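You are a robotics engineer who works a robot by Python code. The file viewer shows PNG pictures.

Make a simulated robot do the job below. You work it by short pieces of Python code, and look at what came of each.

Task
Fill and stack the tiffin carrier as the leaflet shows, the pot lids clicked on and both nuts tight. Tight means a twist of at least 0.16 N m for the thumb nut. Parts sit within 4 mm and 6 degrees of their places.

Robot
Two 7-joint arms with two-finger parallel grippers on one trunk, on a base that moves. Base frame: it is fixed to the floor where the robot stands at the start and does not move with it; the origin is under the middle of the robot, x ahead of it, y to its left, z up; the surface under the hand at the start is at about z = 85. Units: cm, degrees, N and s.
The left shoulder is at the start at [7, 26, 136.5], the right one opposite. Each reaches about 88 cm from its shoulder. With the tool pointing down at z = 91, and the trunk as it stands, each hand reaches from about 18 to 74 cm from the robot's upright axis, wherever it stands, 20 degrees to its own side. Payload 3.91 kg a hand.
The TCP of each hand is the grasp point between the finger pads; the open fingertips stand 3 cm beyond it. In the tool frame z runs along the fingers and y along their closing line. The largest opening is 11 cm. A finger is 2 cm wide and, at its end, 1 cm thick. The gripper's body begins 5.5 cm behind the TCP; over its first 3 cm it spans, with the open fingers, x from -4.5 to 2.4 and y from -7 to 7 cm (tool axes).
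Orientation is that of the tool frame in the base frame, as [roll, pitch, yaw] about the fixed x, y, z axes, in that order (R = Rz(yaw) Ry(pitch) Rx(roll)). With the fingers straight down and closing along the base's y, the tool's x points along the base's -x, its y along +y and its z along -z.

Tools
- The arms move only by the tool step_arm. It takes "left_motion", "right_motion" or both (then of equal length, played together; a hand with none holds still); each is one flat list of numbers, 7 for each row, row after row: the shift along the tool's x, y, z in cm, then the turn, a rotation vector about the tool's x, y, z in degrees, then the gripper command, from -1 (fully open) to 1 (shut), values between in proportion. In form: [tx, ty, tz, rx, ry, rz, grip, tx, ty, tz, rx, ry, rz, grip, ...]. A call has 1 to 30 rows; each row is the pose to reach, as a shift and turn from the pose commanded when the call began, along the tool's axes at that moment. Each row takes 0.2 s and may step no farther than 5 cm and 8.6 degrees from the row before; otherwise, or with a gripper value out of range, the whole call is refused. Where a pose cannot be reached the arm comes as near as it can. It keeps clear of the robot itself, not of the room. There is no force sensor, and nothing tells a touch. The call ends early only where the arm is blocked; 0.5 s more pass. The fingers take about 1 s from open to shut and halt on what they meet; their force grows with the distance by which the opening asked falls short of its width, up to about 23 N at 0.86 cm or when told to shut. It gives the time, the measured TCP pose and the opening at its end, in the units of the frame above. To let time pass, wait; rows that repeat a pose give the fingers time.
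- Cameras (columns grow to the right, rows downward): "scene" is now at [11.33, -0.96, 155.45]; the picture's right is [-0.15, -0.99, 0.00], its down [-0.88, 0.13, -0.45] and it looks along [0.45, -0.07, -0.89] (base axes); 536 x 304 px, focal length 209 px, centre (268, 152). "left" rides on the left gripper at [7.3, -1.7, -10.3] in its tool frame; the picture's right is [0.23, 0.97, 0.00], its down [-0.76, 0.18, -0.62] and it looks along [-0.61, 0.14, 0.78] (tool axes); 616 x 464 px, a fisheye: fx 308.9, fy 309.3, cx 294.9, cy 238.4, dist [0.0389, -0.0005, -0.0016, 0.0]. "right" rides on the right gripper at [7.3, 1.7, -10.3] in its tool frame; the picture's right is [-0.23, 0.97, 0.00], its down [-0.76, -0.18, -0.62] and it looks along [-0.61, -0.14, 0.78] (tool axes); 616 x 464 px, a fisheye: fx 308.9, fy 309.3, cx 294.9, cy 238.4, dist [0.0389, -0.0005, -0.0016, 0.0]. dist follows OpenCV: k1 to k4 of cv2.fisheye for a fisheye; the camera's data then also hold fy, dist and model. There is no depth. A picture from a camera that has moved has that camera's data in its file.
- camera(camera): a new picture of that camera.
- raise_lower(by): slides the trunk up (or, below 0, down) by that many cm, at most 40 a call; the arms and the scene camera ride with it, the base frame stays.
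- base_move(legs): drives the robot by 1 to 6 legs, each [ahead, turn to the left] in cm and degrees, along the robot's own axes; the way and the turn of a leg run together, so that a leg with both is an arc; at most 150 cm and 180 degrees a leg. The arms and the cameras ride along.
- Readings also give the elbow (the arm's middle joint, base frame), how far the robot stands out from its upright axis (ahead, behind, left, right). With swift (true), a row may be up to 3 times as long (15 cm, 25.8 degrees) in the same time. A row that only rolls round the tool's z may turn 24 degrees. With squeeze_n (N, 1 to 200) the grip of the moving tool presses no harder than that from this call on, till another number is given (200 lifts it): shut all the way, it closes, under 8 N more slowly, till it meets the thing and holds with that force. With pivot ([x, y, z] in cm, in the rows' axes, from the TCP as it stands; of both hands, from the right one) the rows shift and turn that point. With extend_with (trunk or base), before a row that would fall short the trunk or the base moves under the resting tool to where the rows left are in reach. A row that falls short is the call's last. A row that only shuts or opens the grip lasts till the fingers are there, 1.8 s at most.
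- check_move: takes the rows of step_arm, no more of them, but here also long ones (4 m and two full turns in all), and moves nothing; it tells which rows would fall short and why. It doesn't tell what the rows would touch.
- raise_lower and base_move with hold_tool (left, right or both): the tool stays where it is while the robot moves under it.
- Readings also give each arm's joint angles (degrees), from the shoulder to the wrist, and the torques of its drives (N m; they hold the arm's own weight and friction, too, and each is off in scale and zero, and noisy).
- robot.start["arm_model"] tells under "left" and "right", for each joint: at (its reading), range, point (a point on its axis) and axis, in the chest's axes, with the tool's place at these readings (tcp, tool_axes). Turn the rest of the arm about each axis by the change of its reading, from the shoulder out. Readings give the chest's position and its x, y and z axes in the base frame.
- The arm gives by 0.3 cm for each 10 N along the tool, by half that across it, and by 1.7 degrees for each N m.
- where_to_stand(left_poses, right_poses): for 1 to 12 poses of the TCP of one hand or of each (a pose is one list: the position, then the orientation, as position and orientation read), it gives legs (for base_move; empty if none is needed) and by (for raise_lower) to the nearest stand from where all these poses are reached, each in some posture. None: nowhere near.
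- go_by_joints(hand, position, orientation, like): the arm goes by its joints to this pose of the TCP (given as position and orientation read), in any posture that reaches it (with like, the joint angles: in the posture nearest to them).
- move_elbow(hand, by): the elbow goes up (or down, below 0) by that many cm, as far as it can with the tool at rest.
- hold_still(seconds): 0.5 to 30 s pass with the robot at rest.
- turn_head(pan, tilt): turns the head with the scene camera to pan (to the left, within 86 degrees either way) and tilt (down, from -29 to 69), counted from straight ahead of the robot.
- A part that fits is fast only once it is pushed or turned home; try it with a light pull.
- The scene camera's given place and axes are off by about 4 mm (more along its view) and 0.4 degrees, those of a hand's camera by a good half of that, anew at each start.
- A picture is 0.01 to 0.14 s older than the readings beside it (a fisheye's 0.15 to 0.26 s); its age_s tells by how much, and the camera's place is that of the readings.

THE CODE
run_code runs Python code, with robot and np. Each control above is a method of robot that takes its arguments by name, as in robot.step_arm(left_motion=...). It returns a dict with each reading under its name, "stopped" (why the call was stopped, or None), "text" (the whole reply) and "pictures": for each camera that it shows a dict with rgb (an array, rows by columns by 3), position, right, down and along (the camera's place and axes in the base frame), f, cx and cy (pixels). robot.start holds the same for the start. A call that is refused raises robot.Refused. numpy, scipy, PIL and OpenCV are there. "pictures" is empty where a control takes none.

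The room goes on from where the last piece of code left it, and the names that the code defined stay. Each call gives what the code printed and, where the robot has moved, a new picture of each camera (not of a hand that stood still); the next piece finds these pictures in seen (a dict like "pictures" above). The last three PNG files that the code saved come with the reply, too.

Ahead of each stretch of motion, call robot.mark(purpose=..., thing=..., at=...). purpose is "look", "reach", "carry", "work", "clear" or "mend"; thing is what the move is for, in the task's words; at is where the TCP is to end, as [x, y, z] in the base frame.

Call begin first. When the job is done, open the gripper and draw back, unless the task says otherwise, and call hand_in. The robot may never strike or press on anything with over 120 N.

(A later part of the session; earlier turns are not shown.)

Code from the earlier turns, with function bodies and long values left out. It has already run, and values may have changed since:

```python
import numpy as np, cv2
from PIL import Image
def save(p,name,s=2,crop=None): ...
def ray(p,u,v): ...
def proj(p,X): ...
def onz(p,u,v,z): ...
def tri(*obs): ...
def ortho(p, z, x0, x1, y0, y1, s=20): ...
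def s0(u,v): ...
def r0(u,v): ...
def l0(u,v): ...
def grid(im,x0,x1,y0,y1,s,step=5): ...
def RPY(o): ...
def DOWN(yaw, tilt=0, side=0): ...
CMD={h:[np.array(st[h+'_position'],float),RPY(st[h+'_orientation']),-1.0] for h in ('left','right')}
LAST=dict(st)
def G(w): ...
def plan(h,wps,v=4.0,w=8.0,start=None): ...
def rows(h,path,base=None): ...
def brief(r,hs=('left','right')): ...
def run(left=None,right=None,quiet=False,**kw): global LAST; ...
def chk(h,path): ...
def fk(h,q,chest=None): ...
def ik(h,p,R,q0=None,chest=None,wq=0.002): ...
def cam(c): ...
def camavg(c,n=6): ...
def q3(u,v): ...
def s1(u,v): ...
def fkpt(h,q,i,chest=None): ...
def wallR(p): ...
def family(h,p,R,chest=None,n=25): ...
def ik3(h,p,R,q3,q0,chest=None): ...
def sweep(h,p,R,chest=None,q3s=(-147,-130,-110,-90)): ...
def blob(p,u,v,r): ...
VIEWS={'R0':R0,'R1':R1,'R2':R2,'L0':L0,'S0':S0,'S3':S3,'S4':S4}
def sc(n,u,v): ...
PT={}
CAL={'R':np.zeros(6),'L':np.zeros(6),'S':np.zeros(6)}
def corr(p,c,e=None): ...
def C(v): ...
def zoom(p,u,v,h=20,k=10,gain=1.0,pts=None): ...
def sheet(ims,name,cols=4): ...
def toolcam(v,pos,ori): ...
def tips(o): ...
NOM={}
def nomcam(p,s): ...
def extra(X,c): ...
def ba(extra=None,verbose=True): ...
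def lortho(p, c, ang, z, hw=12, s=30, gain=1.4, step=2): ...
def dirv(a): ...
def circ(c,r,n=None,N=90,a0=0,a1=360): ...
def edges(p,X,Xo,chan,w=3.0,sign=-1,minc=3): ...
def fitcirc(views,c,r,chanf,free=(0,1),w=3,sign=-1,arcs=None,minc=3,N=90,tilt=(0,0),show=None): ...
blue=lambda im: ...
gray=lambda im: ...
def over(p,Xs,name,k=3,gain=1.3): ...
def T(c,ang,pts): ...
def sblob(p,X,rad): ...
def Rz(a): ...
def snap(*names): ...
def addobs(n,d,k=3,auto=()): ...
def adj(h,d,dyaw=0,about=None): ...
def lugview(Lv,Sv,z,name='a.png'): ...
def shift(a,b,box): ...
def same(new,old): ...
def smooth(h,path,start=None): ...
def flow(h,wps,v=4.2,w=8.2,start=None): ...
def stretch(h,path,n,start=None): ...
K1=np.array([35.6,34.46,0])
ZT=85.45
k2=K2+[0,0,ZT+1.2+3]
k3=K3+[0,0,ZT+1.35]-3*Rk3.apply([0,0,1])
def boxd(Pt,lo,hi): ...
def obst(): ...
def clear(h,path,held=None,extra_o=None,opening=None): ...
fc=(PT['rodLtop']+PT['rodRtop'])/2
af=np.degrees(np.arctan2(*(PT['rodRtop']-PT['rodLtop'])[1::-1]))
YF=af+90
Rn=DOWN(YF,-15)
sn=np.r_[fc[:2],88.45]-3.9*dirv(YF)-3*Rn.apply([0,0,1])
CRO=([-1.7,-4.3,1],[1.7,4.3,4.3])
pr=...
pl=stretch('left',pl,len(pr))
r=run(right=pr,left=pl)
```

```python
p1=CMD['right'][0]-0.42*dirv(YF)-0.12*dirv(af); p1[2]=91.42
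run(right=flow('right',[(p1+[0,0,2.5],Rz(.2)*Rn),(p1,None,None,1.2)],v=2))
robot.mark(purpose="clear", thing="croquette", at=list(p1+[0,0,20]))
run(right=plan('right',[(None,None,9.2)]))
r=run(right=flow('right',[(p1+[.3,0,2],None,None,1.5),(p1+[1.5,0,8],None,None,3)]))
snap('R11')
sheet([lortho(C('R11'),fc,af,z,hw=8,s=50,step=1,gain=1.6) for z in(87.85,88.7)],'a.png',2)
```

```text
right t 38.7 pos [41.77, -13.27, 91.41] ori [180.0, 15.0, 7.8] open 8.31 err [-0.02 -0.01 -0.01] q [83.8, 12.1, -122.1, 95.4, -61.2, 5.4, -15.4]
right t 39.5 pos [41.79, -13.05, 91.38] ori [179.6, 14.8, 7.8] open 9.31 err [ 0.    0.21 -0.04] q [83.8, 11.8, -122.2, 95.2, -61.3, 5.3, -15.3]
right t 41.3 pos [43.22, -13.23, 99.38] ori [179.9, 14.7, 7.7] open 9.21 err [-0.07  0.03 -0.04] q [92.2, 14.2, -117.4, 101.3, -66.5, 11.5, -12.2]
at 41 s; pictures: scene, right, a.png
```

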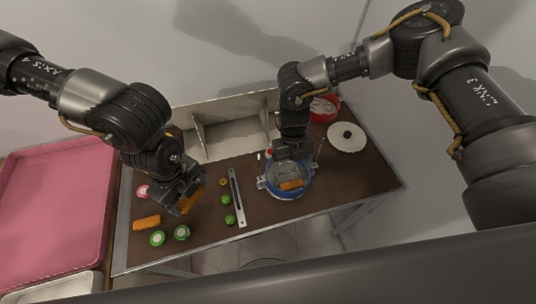

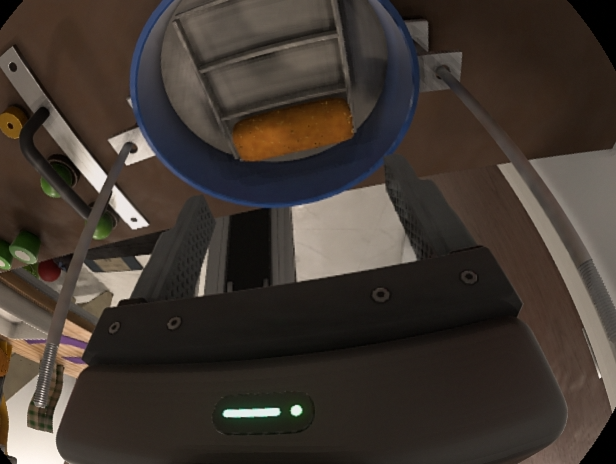

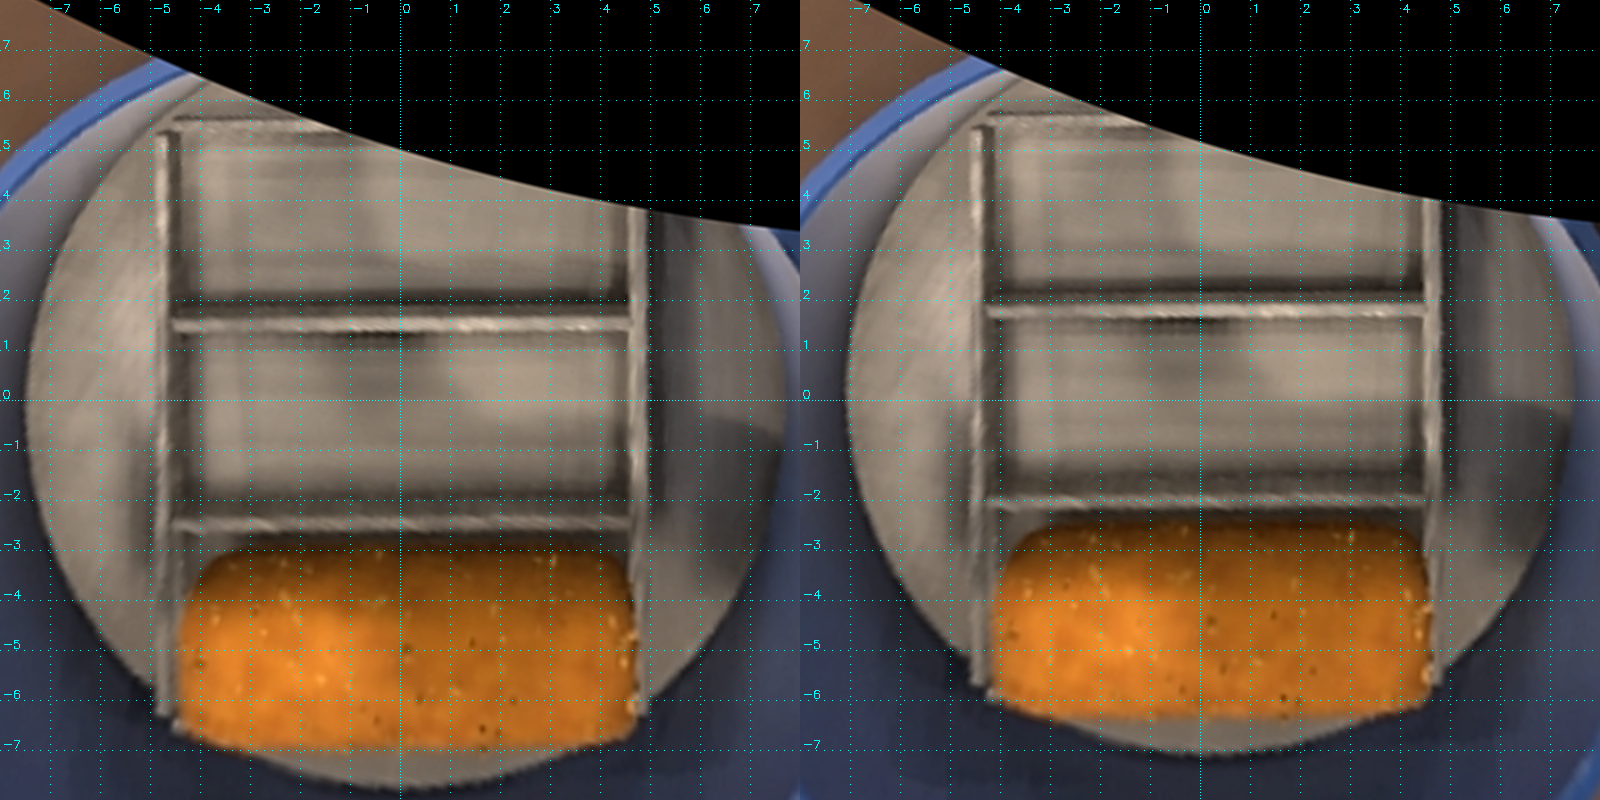

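```python
snap('S13')
def rodpts(): return np.vstack([[[*PT[n][:2],z] for z in np.arange(86.3,107,1.5)] for n in('rodLtop','rodRtop')]+[PT[k][None] for k in('barfar','barnear','nutA','green2','green1')])
over(C('R10'),[rodpts()],'a.png',k=2.5); over(C('R11'),[rodpts()],'b.png',k=2.5)
sheet([zoom(VIEWS[v],288,175,h=40,k=10,gain=1.4) for v in('S11','S13')],'c.png',2)
print(shift('S11','S13',(254,170,272,195)),shift('S11','S13',(215,190,252,232)))
```

```text
(array([ 0.27, -0.17], dtype=float32), 0.888) (array([-0. , -0.1], dtype=float32), 0.99)
at 41 s; pictures: a.png, b.png, c.png
```

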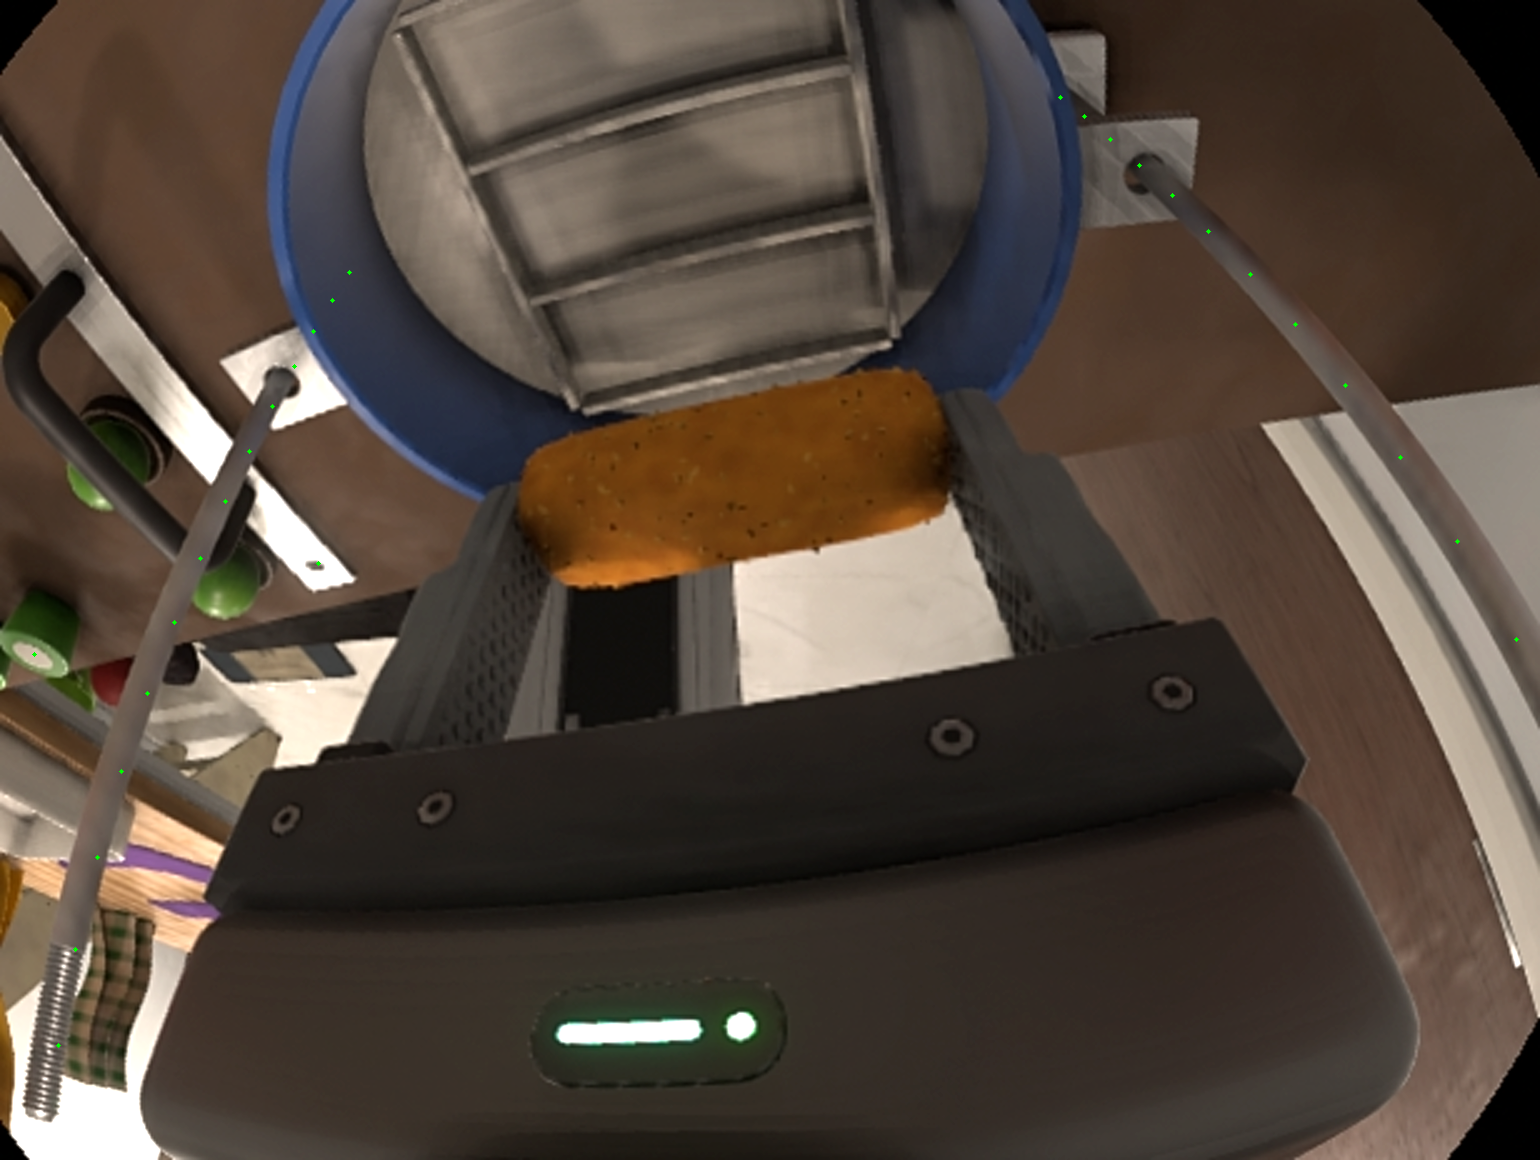

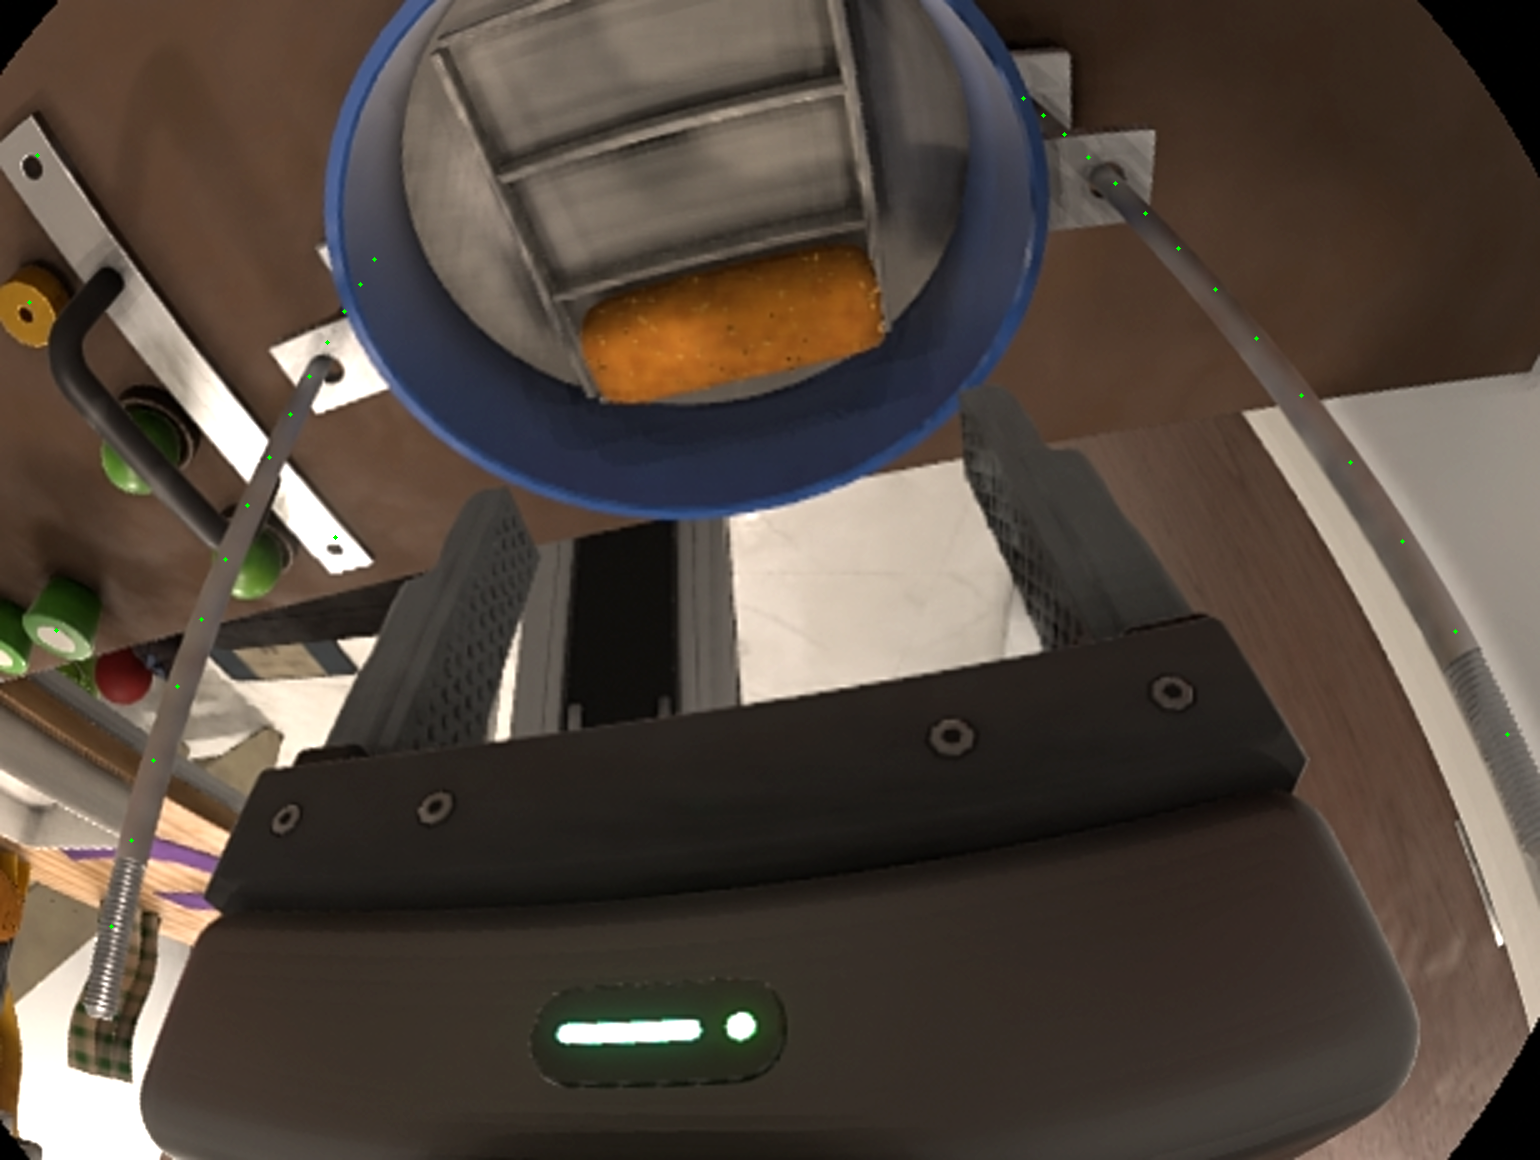

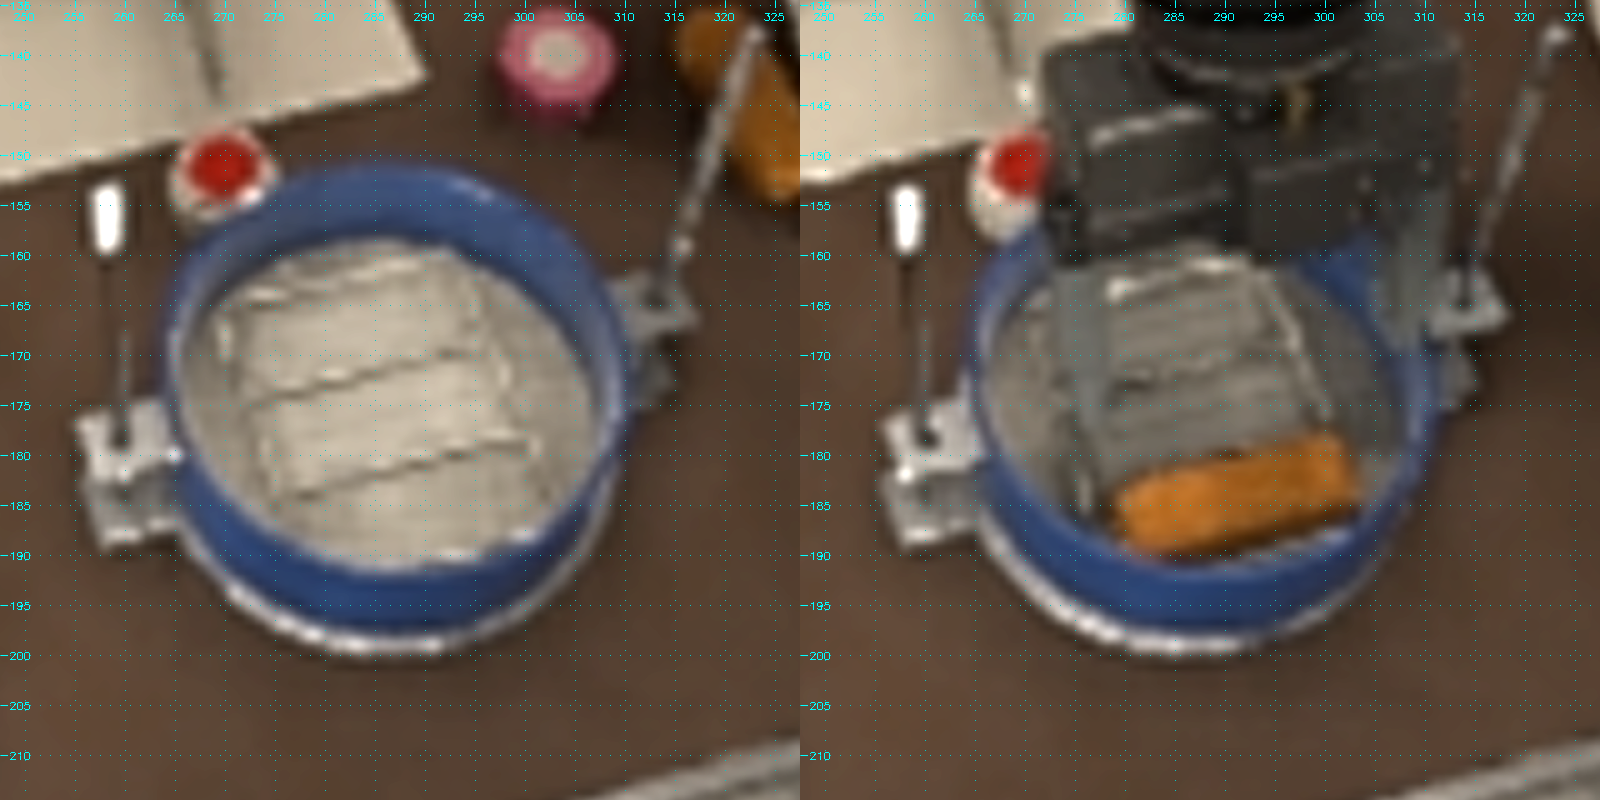

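```python
pc=corr(NOM['R'],CAL['R'])
for uv in[(318,927),(247,1077),(1462,742),(1567,910),(1530,950),(265,1103),(1702,1250),(170,1320)]:
    o,d=ray(pc,*q3(*uv)); print(uv,(o+d*(2.4-o[0])/d[0]).round(2))
p0=CMD['right'][0]
pr=flow('right',[(p0+[1,0,13],DOWN(YF,-8)),([52,-21,113],DOWN(20,0)),([59,-31,110],DOWN(30,-5))])
sweep('right',[59,-31,110],DOWN(30,-5))
sm=np.r_[fc[:2],91.3]+0.08*dirv(af)
pl=flow('left',[([37,11,112.5],DOWN(30)),([43,-6,113],DOWN(YF+3)),(sm+[0,0,20],DOWN(YF)),(sm+[0,0,6],DOWN(YF))])
clear('right',pr); clear('left',pl,CRO,opening=8.3); chk('right',pr); chk('left',pl)
sweep('left',sm,DOWN(YF)); sweep('left',sm+[0,0,20],DOWN(YF)); sweep('left',sm+[3.1,.5,0],DOWN(YF,15))
```

```text
(318, 927) [ 2.4  -5.19 -5.59]
(247, 1077) [ 2.4  -5.22 -7.35]
(1462, 742) [ 2.4   5.34 -5.6 ]
(1567, 910) [ 2.4   5.34 -7.36]
(1530, 950) [ 2.4   4.92 -7.59]
(265, 1103) [ 2.4  -4.83 -7.61]
(1702, 1250) [ 2.4   5.13 -9.81]
(170, 1320) [ 2.4  -5.01 -9.65]
   q3 -147 ok [ 41. -38. 149.] wall 17 [ 115.   20. -147.   84.  -49.   31.  -59.]
   q3 -130 ok [ 41. -40. 145.] wall 14 [ 109.   26. -130.   80.  -66.   24.  -68.]
   q3 -110 ok [ 41. -42. 141.] wall 12 [ 100.   29. -110.   76.  -82.   13.  -75.]
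   q3 -90 NO [ 41. -42. 136.] wall 12 [ 91.  30. -90.  71. -95.   1. -79.]
right 12 {'rodL': (2.9, 'body', 0), 'rodR': (2.7, 'body', 0)}
left 16 {'rodL': (1.5, 'held', 8), 'rodR': (2.8, 'body', 15)}
every row is in reach
left hand would fall short: row 9, 10, 11, 12, 13, 14, 15, 16 (row 9: the arm would meet the other arm; short by 2.9 cm and 3.0 degrees; no clear posture reaches the last pose from here; it does with the base 10.0 cm ahead and 0.0 to the left; with extend_with the robot looks for a place from which the rows are in reach)
   q3 -147 NO [ 38.   4. 134.] wall 58 [  91.  -33. -147.   65.  -35.   21.   27.]
   q3 -130 NO [ 39.   6. 130.] wall 60 [  84.  -28. -130.   60.  -54.   12.   12.]
   q3 -110 NO [ 39.   8. 126.] wall 62 [  74.  -24. -110.   53.  -71.   -4.   -3.]
   q3 -90 ok [ 38.   9. 122.] wall 63 [ 66. -22. -90.  47. -81. -23. -15.]
   q3 -147 NO [ 32.   3. 153.] wall 58 [ 130.  -35. -147.   85.   -8.   36.   49.]
   q3 -130 NO [ 36.   7. 151.] wall 61 [ 120.  -27. -130.   83.  -38.   32.   33.]
   q3 -110 ok [ 40.  10. 145.] wall 63 [ 106.  -21. -110.   77.  -68.   21.   17.]
   q3 -90 NO [ 42.  10. 138.] wall 64 [ 93. -20. -90.  69. -90.   3.   7.]
   q3 -147 NO [ 37.   3. 134.] wall 57 [  90.  -35. -147.   66.  -43.    7.   28.]
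   q3 -130 NO [ 39.   6. 130.] wall 60 [  83.  -29. -130.   62.  -58.   -4.   14.]
   q3 -110 NO [ 39.   8. 125.] wall 62 [  73.  -23. -110.   57.  -71.  -21.   -0.]
   q3 -90 ok [ 38.  10. 121.] wall 64 [ 64. -21. -90.  52. -78. -40. -13.]
at 41 s; pictures: scene
```

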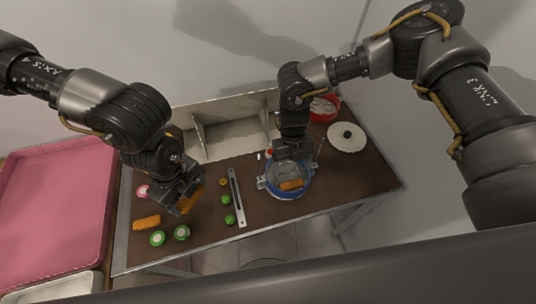

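```python
pr=flow('right',[(p0+[1,0,13],DOWN(YF,-8)),([52,-21,113],DOWN(20,-5)),([59,-32,109],DOWN(45,-14))])
robot.mark(purpose="clear", thing="croquette", at=[59,-32,109])
r=run(right=pr); print(r['right_elbow'],wallR(r['right_elbow']))
pl=flow('left',[([37,11,113],DOWN(30)),([43,-5,113.3],DOWN(YF+3)),(sm+[0,0,20.5],DOWN(YF)),(sm+[0,0,6],DOWN(YF))])
clear('left',pl,CRO,opening=8.3); chk('left',pl+plan('left',[(sm,None)],start=pl[-1]))
Rf=DOWN(YF,20); sf=np.r_[fc[:2],88.5]+3.9*dirv(YF)-3*Rf.apply([0,0,1])
chk('left',plan('left',[([37,11,113],DOWN(30,10)),(sf+[0,0,21],Rf),(sf,Rf)]))
```

```text
right t 44.2 pos [58.96, -32.08, 108.82] ori [179.9, 14.1, 44.7] open 9.21 err [-0.04 -0.08 -0.18] q [107.6, 17.7, -138.8, 73.0, -67.9, 30.0, -85.0]
[42.63, -35.37, 145.05] 18.61373164
left 17 {'rodL': (1.5, 'held', 9), 'rodR': (2.8, 'body', 16)}
every row is in reach
every row is in reach
at 44 s; pictures: scene, right
```

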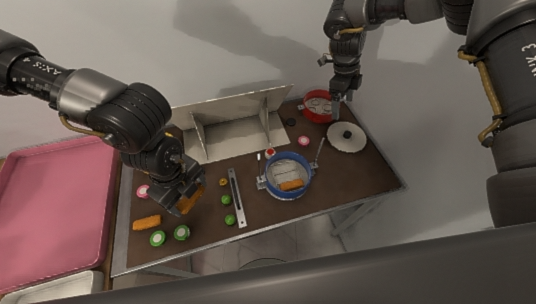

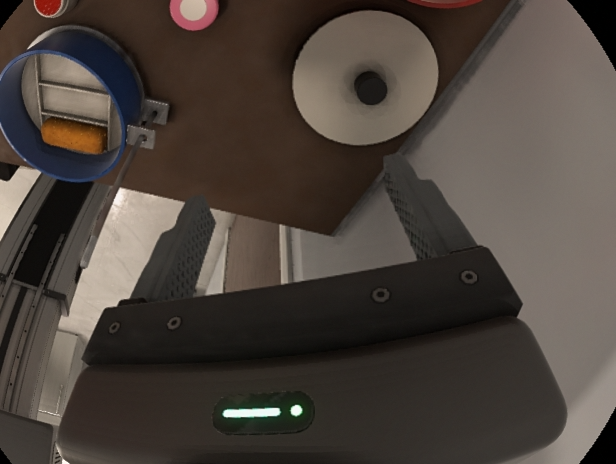

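```python
robot.mark(purpose="carry", thing="croquette", at=list(sm))
r=run(left=pl); print(r['left_elbow'],r['chest position'])
snap('L7')
zc=CMD['left'][0][2]-2.6
sheet([lortho(C('L7'),fc,af,z,hw=8,s=50,step=1,gain=1.6) for z in(87.85,zc)],'a.png',2)
def loc(X): d=np.asarray(X)-fc; return np.array([d@dirv(af),d@dirv(YF),X[2]]).round(2)
print(loc(C('L7')['position']),zc)
```

```text
left t 48.1 pos [45.49, -12.9, 97.3] ori [179.8, -0.1, 8.3] open 8.32 err [0.17 0.07 0.  ] q [86.9, -23.3, -116.4, 65.6, -65.5, 7.3, 9.5]
[40.62, 8.56, 132.91] [-0.02, -0.03, 136.16]
[ -1.92   7.25 107.24] 94.7
at 48 s; pictures: scene, left, a.png
```

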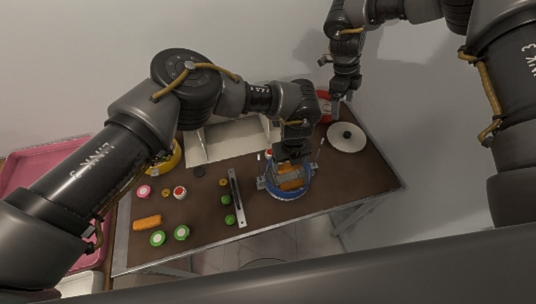

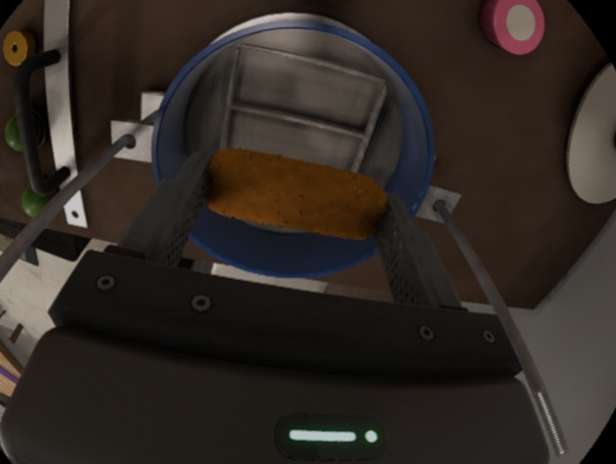

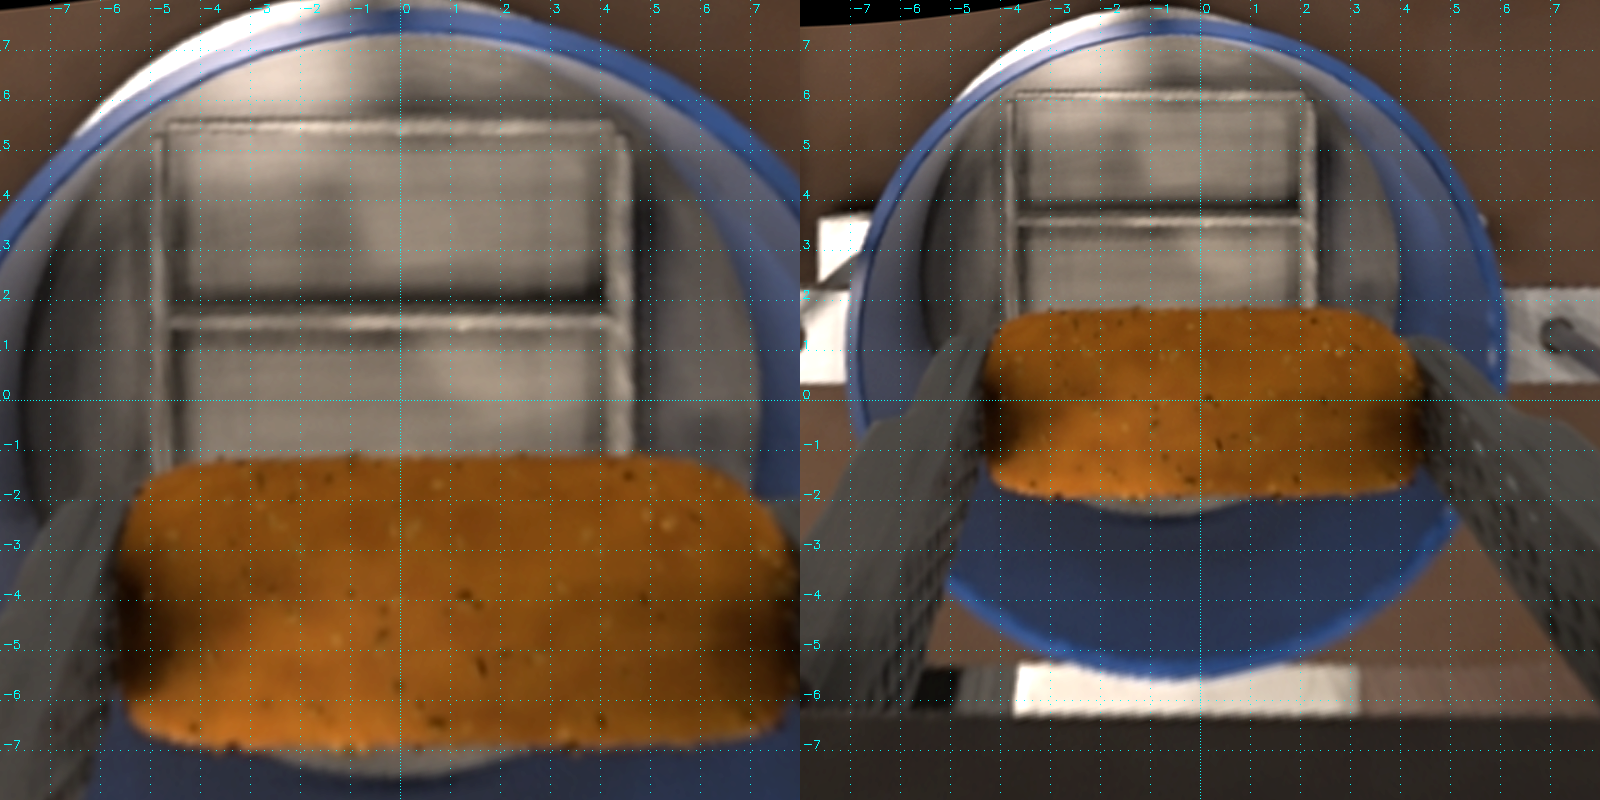

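```python
p1=CMD['left'][0]-0.5*dirv(YF)-0.25*dirv(af); p1[2]=91.4
run(left=flow('left',[(p1+[0,0,2.5],),(p1,None,None,1.2)],v=2))
snap('L8')
sheet([lortho(C('L8'),fc,af,z,hw=8,s=50,step=1,gain=1.6) for z in(87.7,88.8)],'a.png',2); print(loc(C('L8')['position']))
```

```text
left t 50.0 pos [44.88, -12.82, 91.48] ori [179.9, -0.2, 8.3] open 8.32 err [ 0.09 -0.03  0.08] q [75.9, -23.5, -112.9, 56.7, -68.6, -1.8, 0.6]
[ -2.16   6.55 101.51]
at 50 s; pictures: scene, left, a.png
```

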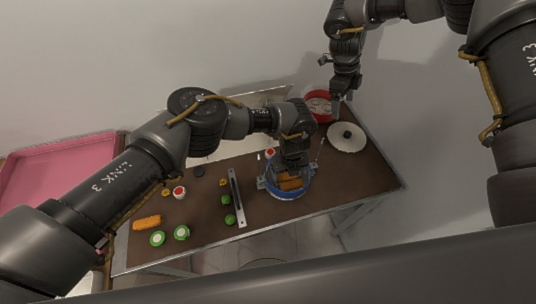

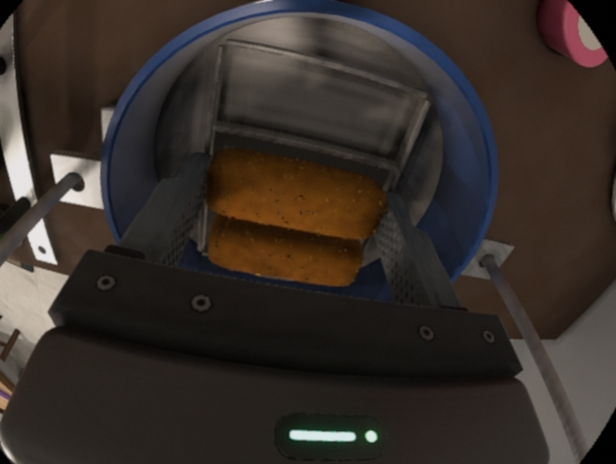

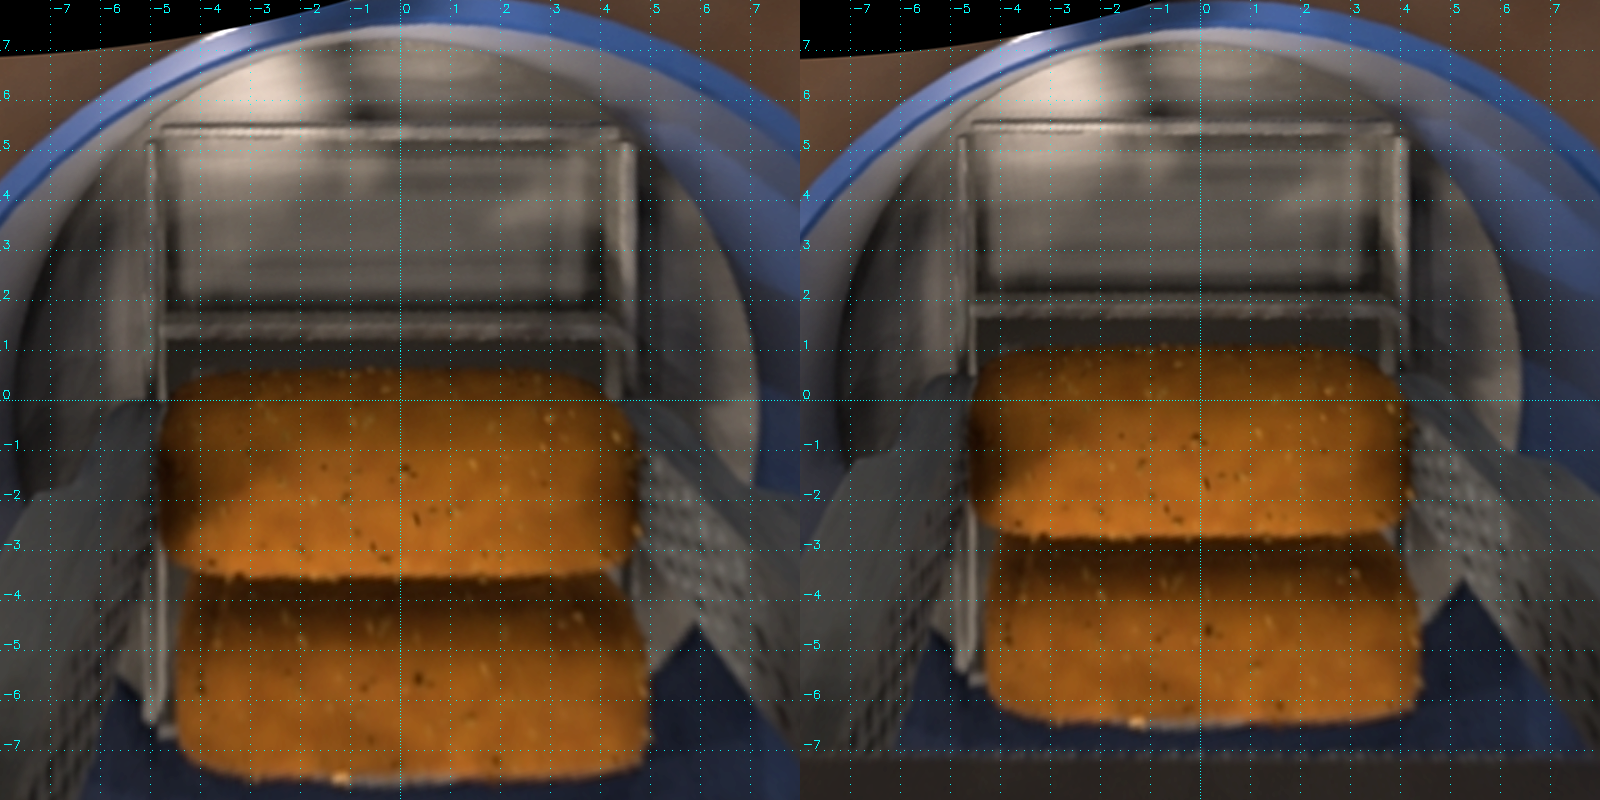

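```python
robot.mark(purpose="clear", thing="croquette", at=list(p1+[0,0,20]))
run(left=plan('left',[(None,None,9.2)]),quiet=True)
Rk1=DOWN(8,20)
k1=K1+[0,0,ZT+1.45]-0.3*dirv(8)-3*Rk1.apply([0,0,1])
pl=flow('left',[(p1+[0,0,3],None,None,2),(p1+[0,0.5,20.5],DOWN(YF,5)),([41,6,112],DOWN(8,12),10),([36,27,104],DOWN(8,18)),(k1+[0,0,7],Rk1)])
clear('left',pl); chk('left',pl+plan('left',[(k1,)],start=pl[-1]))
robot.mark(purpose="reach", thing="croquette", at=list(k1))
r=run(left=pl); print(r['left_elbow'])
snap('L9','S14')
Image.fromarray(lortho(C('L9'),K1,98,87.05,hw=7,s=50,step=1)).save('a.png'); print(C('L9')['position'])
```

```text
left 23 {'rodL': (2.0, 'fing', 8), 'rodR': (3.0, 'body', 0)}
left hand would fall short: row 18, 19, 20, 21 (row 18: joint 3, 4 at its end (1 is at the shoulder); short by 3.4 cm and 1.0 degrees; another posture of the arm reaches the last pose; with extend_with the robot looks for a place from which the rows are in reach)
left t 55.2 pos [37.58, 20.88, 106.16] ori [-179.8, -16.1, 7.9] open 10.06 err [  3.29 -13.4    9.44] q [117.4, 6.3, -146.3, 144.0, -44.1, -31.2, 35.8]
[41.63, 28.48, 151.0]
[ 41.20842302  23.12741347 117.83556581]
at 55 s; pictures: scene, left, a.png
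```

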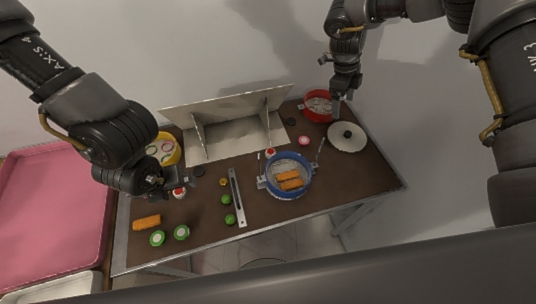

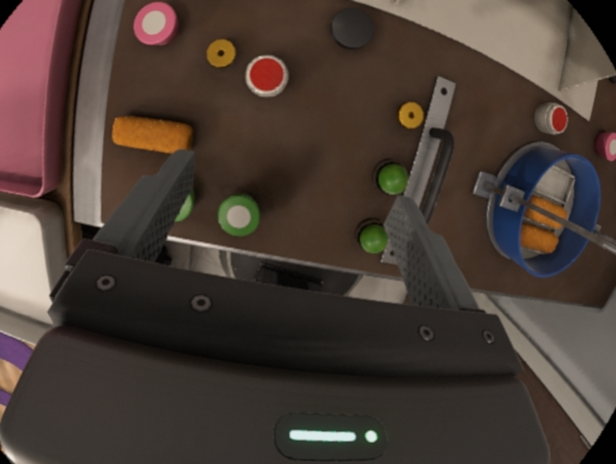

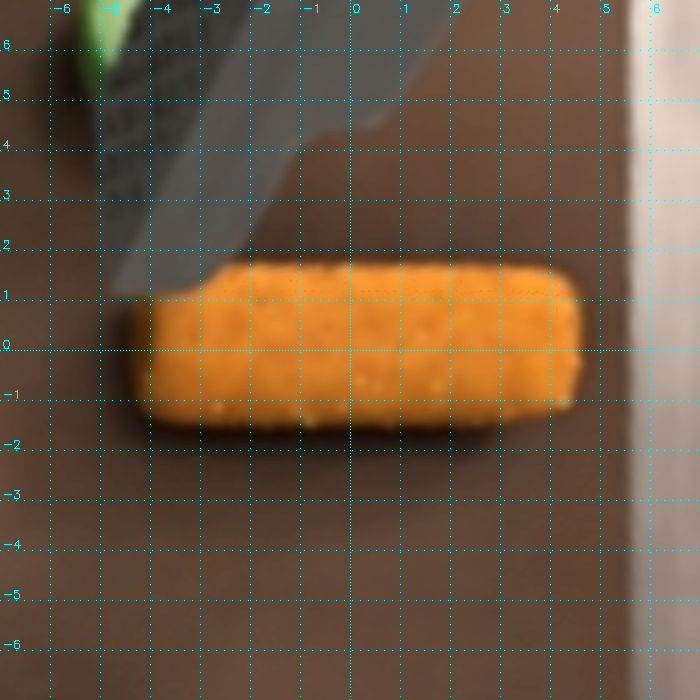

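```python
print(r['text'][:900]); print([ (p.round(1)) for p,_,_ in pl[15:19]])
def resync(h): CMD[h]=[np.array(LAST[h+'_position'],float),RPY(LAST[h+'_orientation']),CMD[h][2]]
resync('left')
def ok(h,path):
    if len(path)>30:
        idx=np.linspace(0,len(path)-1,30).round().astype(int); path=[path[i] for i in idx]
    r=robot.check_move(**{h+'_motion':rows(h,path)})
    if not r['every row is in reach']: print(r['text'])
    return r['every row is in reach']
def go(left=None,right=None,**kw):
    a={}
    ps={k:list(v) for k,v in (('left',left),('right',right)) if v}; n=max(len(v) for v in ps.values())
    idx=np.linspace(0,n-1,min(n,30)).round().astype(int)
    for h,v in ps.items():
        v=v+[v[-1]]*(n-len(v)); a[h+'_motion']=rows(h,[v[i] for i in idx])
    c=robot.check_move(**a)
    if not c['every row is in reach']: raise RuntimeError(c['text'])
    r=run(left=left,right=right,**kw)
    for h in ps:
        if np.linalg.norm(np.array(r[h+'_position'])-CMD[h][0])>1.0: print(r['text'][:400]); raise RuntimeError('fell short')
    return r
K1=K1+0.12*dirv(188)+0.1*dirv(98)
for t in(20,15,12):
    Rk1=DOWN(8,t); k1=K1+[0,0,ZT+1.45]-0.35*dirv(8)-3*Rk1.apply([0,0,1])
    pl=flow('left',[([37.5,24,100],DOWN(8,12)),(k1+[1,-1,6],DOWN(8,t-2)),(k1+[0,0,4],Rk1)],v=3)
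    print(t,ok('left',pl+plan('left',[(k1,),(k1+[0,0,5],),([41,24,104],),([45,5,112.5],)],start=pl[-1])))
```

```text
t: 55.2
left_position: [37.58, 20.88, 106.16]
left_orientation: [-179.8, -16.1, 7.9]
left_opening: 10.06
left_joint angles: [117.4, 6.3, -146.3, 144.0, -44.1, -31.2, 35.8]
left_joint torques: [15.65, 1.79, 1.38, 2.03, -0.52, -0.48, 0.26]
left_elbow: [41.63, 28.48, 151.0]
left hand out of reach, approached as far as the arm can: row 18 (row 18: joint 3, 4 at its end (1 is at the shoulder); short by 2.9 cm and 1.0 degrees)
right_position: [59.02, -32.06, 108.79]
right_orientation: [179.8, 14.2, 44.7]
right_opening: 9.21
right_joint angles: [108.0, 17.7, -138.7, 73.2, -68.1, 30.1, -84.8]
right_joint torques: [21.84, 0.79, 6.69, -4.23, -0.37, 0.09, 0.12]
right_elbow: [42.64, -35.41, 145.07]
left joints allow a turn about the tool's z of: [200.0, -130.0]
trunk travel left (down, up): [-87.0, 7.0]
robot x, y, heading: [0.16, 0.41, -0.2]
stands out: [69.8, 28.4, 36.3, 43.7]
chest position: [-0.
[array([ 38.5,  16.5, 108. ]), array([ 37.7,  20. , 106.7]), array([ 36.8,  23.5, 105.3]), array([ 36.1,  26.7, 103.7])]
every row is in reach
20 
every row is in reach
15 
every row is in reach
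12
at 55 s; pictures: scene
```

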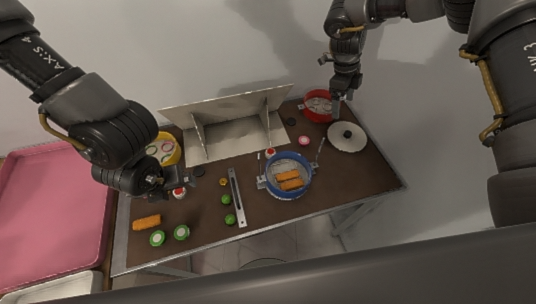

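```python
def ok(h,path):
    if len(path)>30:
        idx=np.linspace(0,len(path)-1,30).round().astype(int); path=[path[i] for i in idx]
    t=robot.check_move(**{h+'_motion':rows(h,path)})['text']
    if 'every row is in reach' not in t: print(t); return False
    return True
def go(left=None,right=None,**kw):
    a={}
    ps={k:list(v) for k,v in (('left',left),('right',right)) if v}; n=max(len(v) for v in ps.values())
    idx=np.linspace(0,n-1,min(n,30)).round().astype(int)
    for h,v in ps.items():
        v=v+[v[-1]]*(n-len(v)); a[h+'_motion']=rows(h,[v[i] for i in idx])
    c=robot.check_move(**a)['text']
    if 'every row is in reach' not in c: raise RuntimeError(c)
    r=run(left=left,right=right,**kw)
    if 'out of reach' in r['text']: print(r['text'][:700]); raise RuntimeError('fell short')
    return r
Rk1=DOWN(8,20); k1=K1+[0,0,ZT+1.45]-0.35*dirv(8)-3*Rk1.apply([0,0,1])
r=go(left=flow('left',[([37.5,24,101],DOWN(8,15)),(k1+[0,0,6],Rk1)],v=3))
snap('L10')
Image.fromarray(lortho(C('L10'),K1,98,87.05,hw=7,s=50,step=1)).save('a.png'); print(C('L10')['position'])
```

```text
left t 57.7 pos [34.15, 34.24, 95.83] ori [179.9, -20.2, 8.0] open 10.06 err [ 0.05 -0.11  0.11] q [80.7, 56.0, -123.6, 138.6, -60.3, -53.6, -8.3]
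[ 37.12097375  36.85904846 107.69968627]
at 58 s; pictures: scene, left, a.png
```

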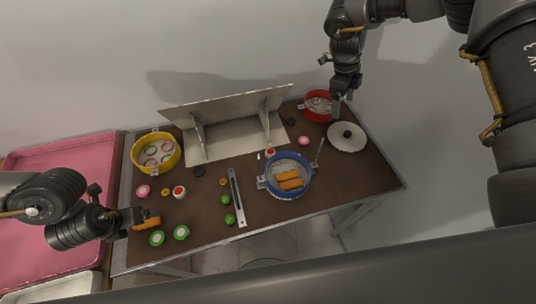

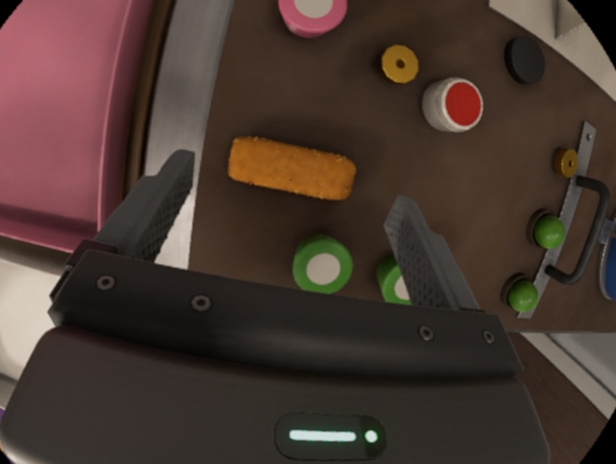

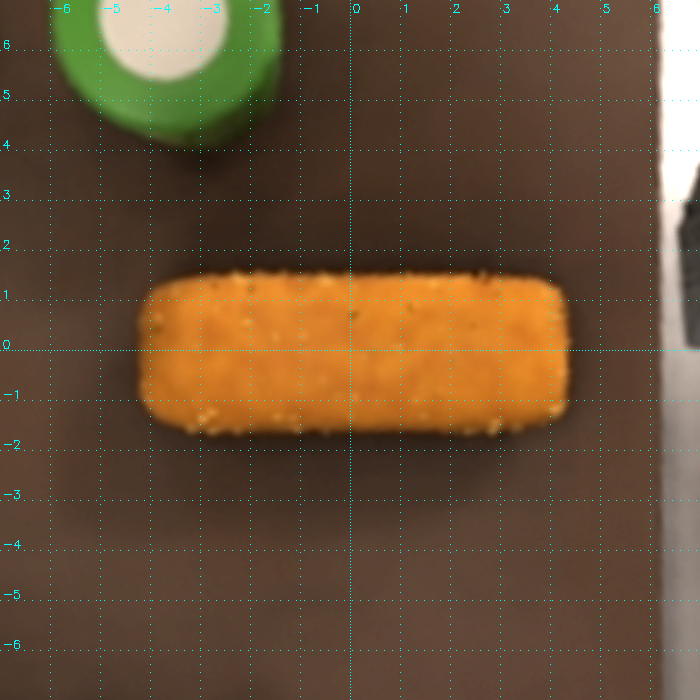

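```python
k1=k1+0.06*dirv(98)
go(left=flow('left',[(k1,Rk1,10)],v=2.2),quiet=True)
r=go(left=plan('left',[(None,None,0)]))
assert 8.0<r['left_opening']<8.6
Rf=DOWN(YF,20); sf=np.r_[fc[:2],ZT+1.45+1.65]+(3.9-.35-.45)*dirv(YF)-.2*dirv(af)-3*Rf.apply([0,0,1])
pl=flow('left',[(k1+[0,0,3.5],None,None,2),([42,26,102],),([47,10,113.3],),([47.5,-5,113.6],Rf),(sf+[0,0,21.5],Rf),(sf+[0,0,6],Rf)])
clear('left',pl,CRO,opening=8.3)
robot.mark(purpose="carry", thing="croquette", at=list(sf))
r=go(left=pl); snap('L11')
zc=CMD['left'][0][2]-2.67
sheet([lortho(C('L11'),fc,af,z,hw=8,s=50,step=1,gain=1.6) for z in(87.7,zc)],'a.png',2); print(loc(C('L11')['position']),zc)
```

```text
left t 60.2 pos [34.09, 34.35, 89.71] ori [179.9, -20.2, 8.0] open 8.36 err [-0.01 -0.06 -0.01] q [66.8, 58.5, -118.8, 128.7, -42.0, -56.6, -30.9]
left 23 {'rodL': (2.6, 'body', 20), 'rodR': (3.0, 'body', 20)}
left t 65.3 pos [47.72, -12.49, 97.58] ori [179.9, -20.2, 8.0] open 8.36 err [ 0.38 -0.09  0.21] q [82.4, -23.4, -110.0, 70.5, -76.3, -20.6, 13.8]
[ -2.11   5.56 109.47] 94.69907786235774
at 65 s; pictures: scene, left, a.png
```

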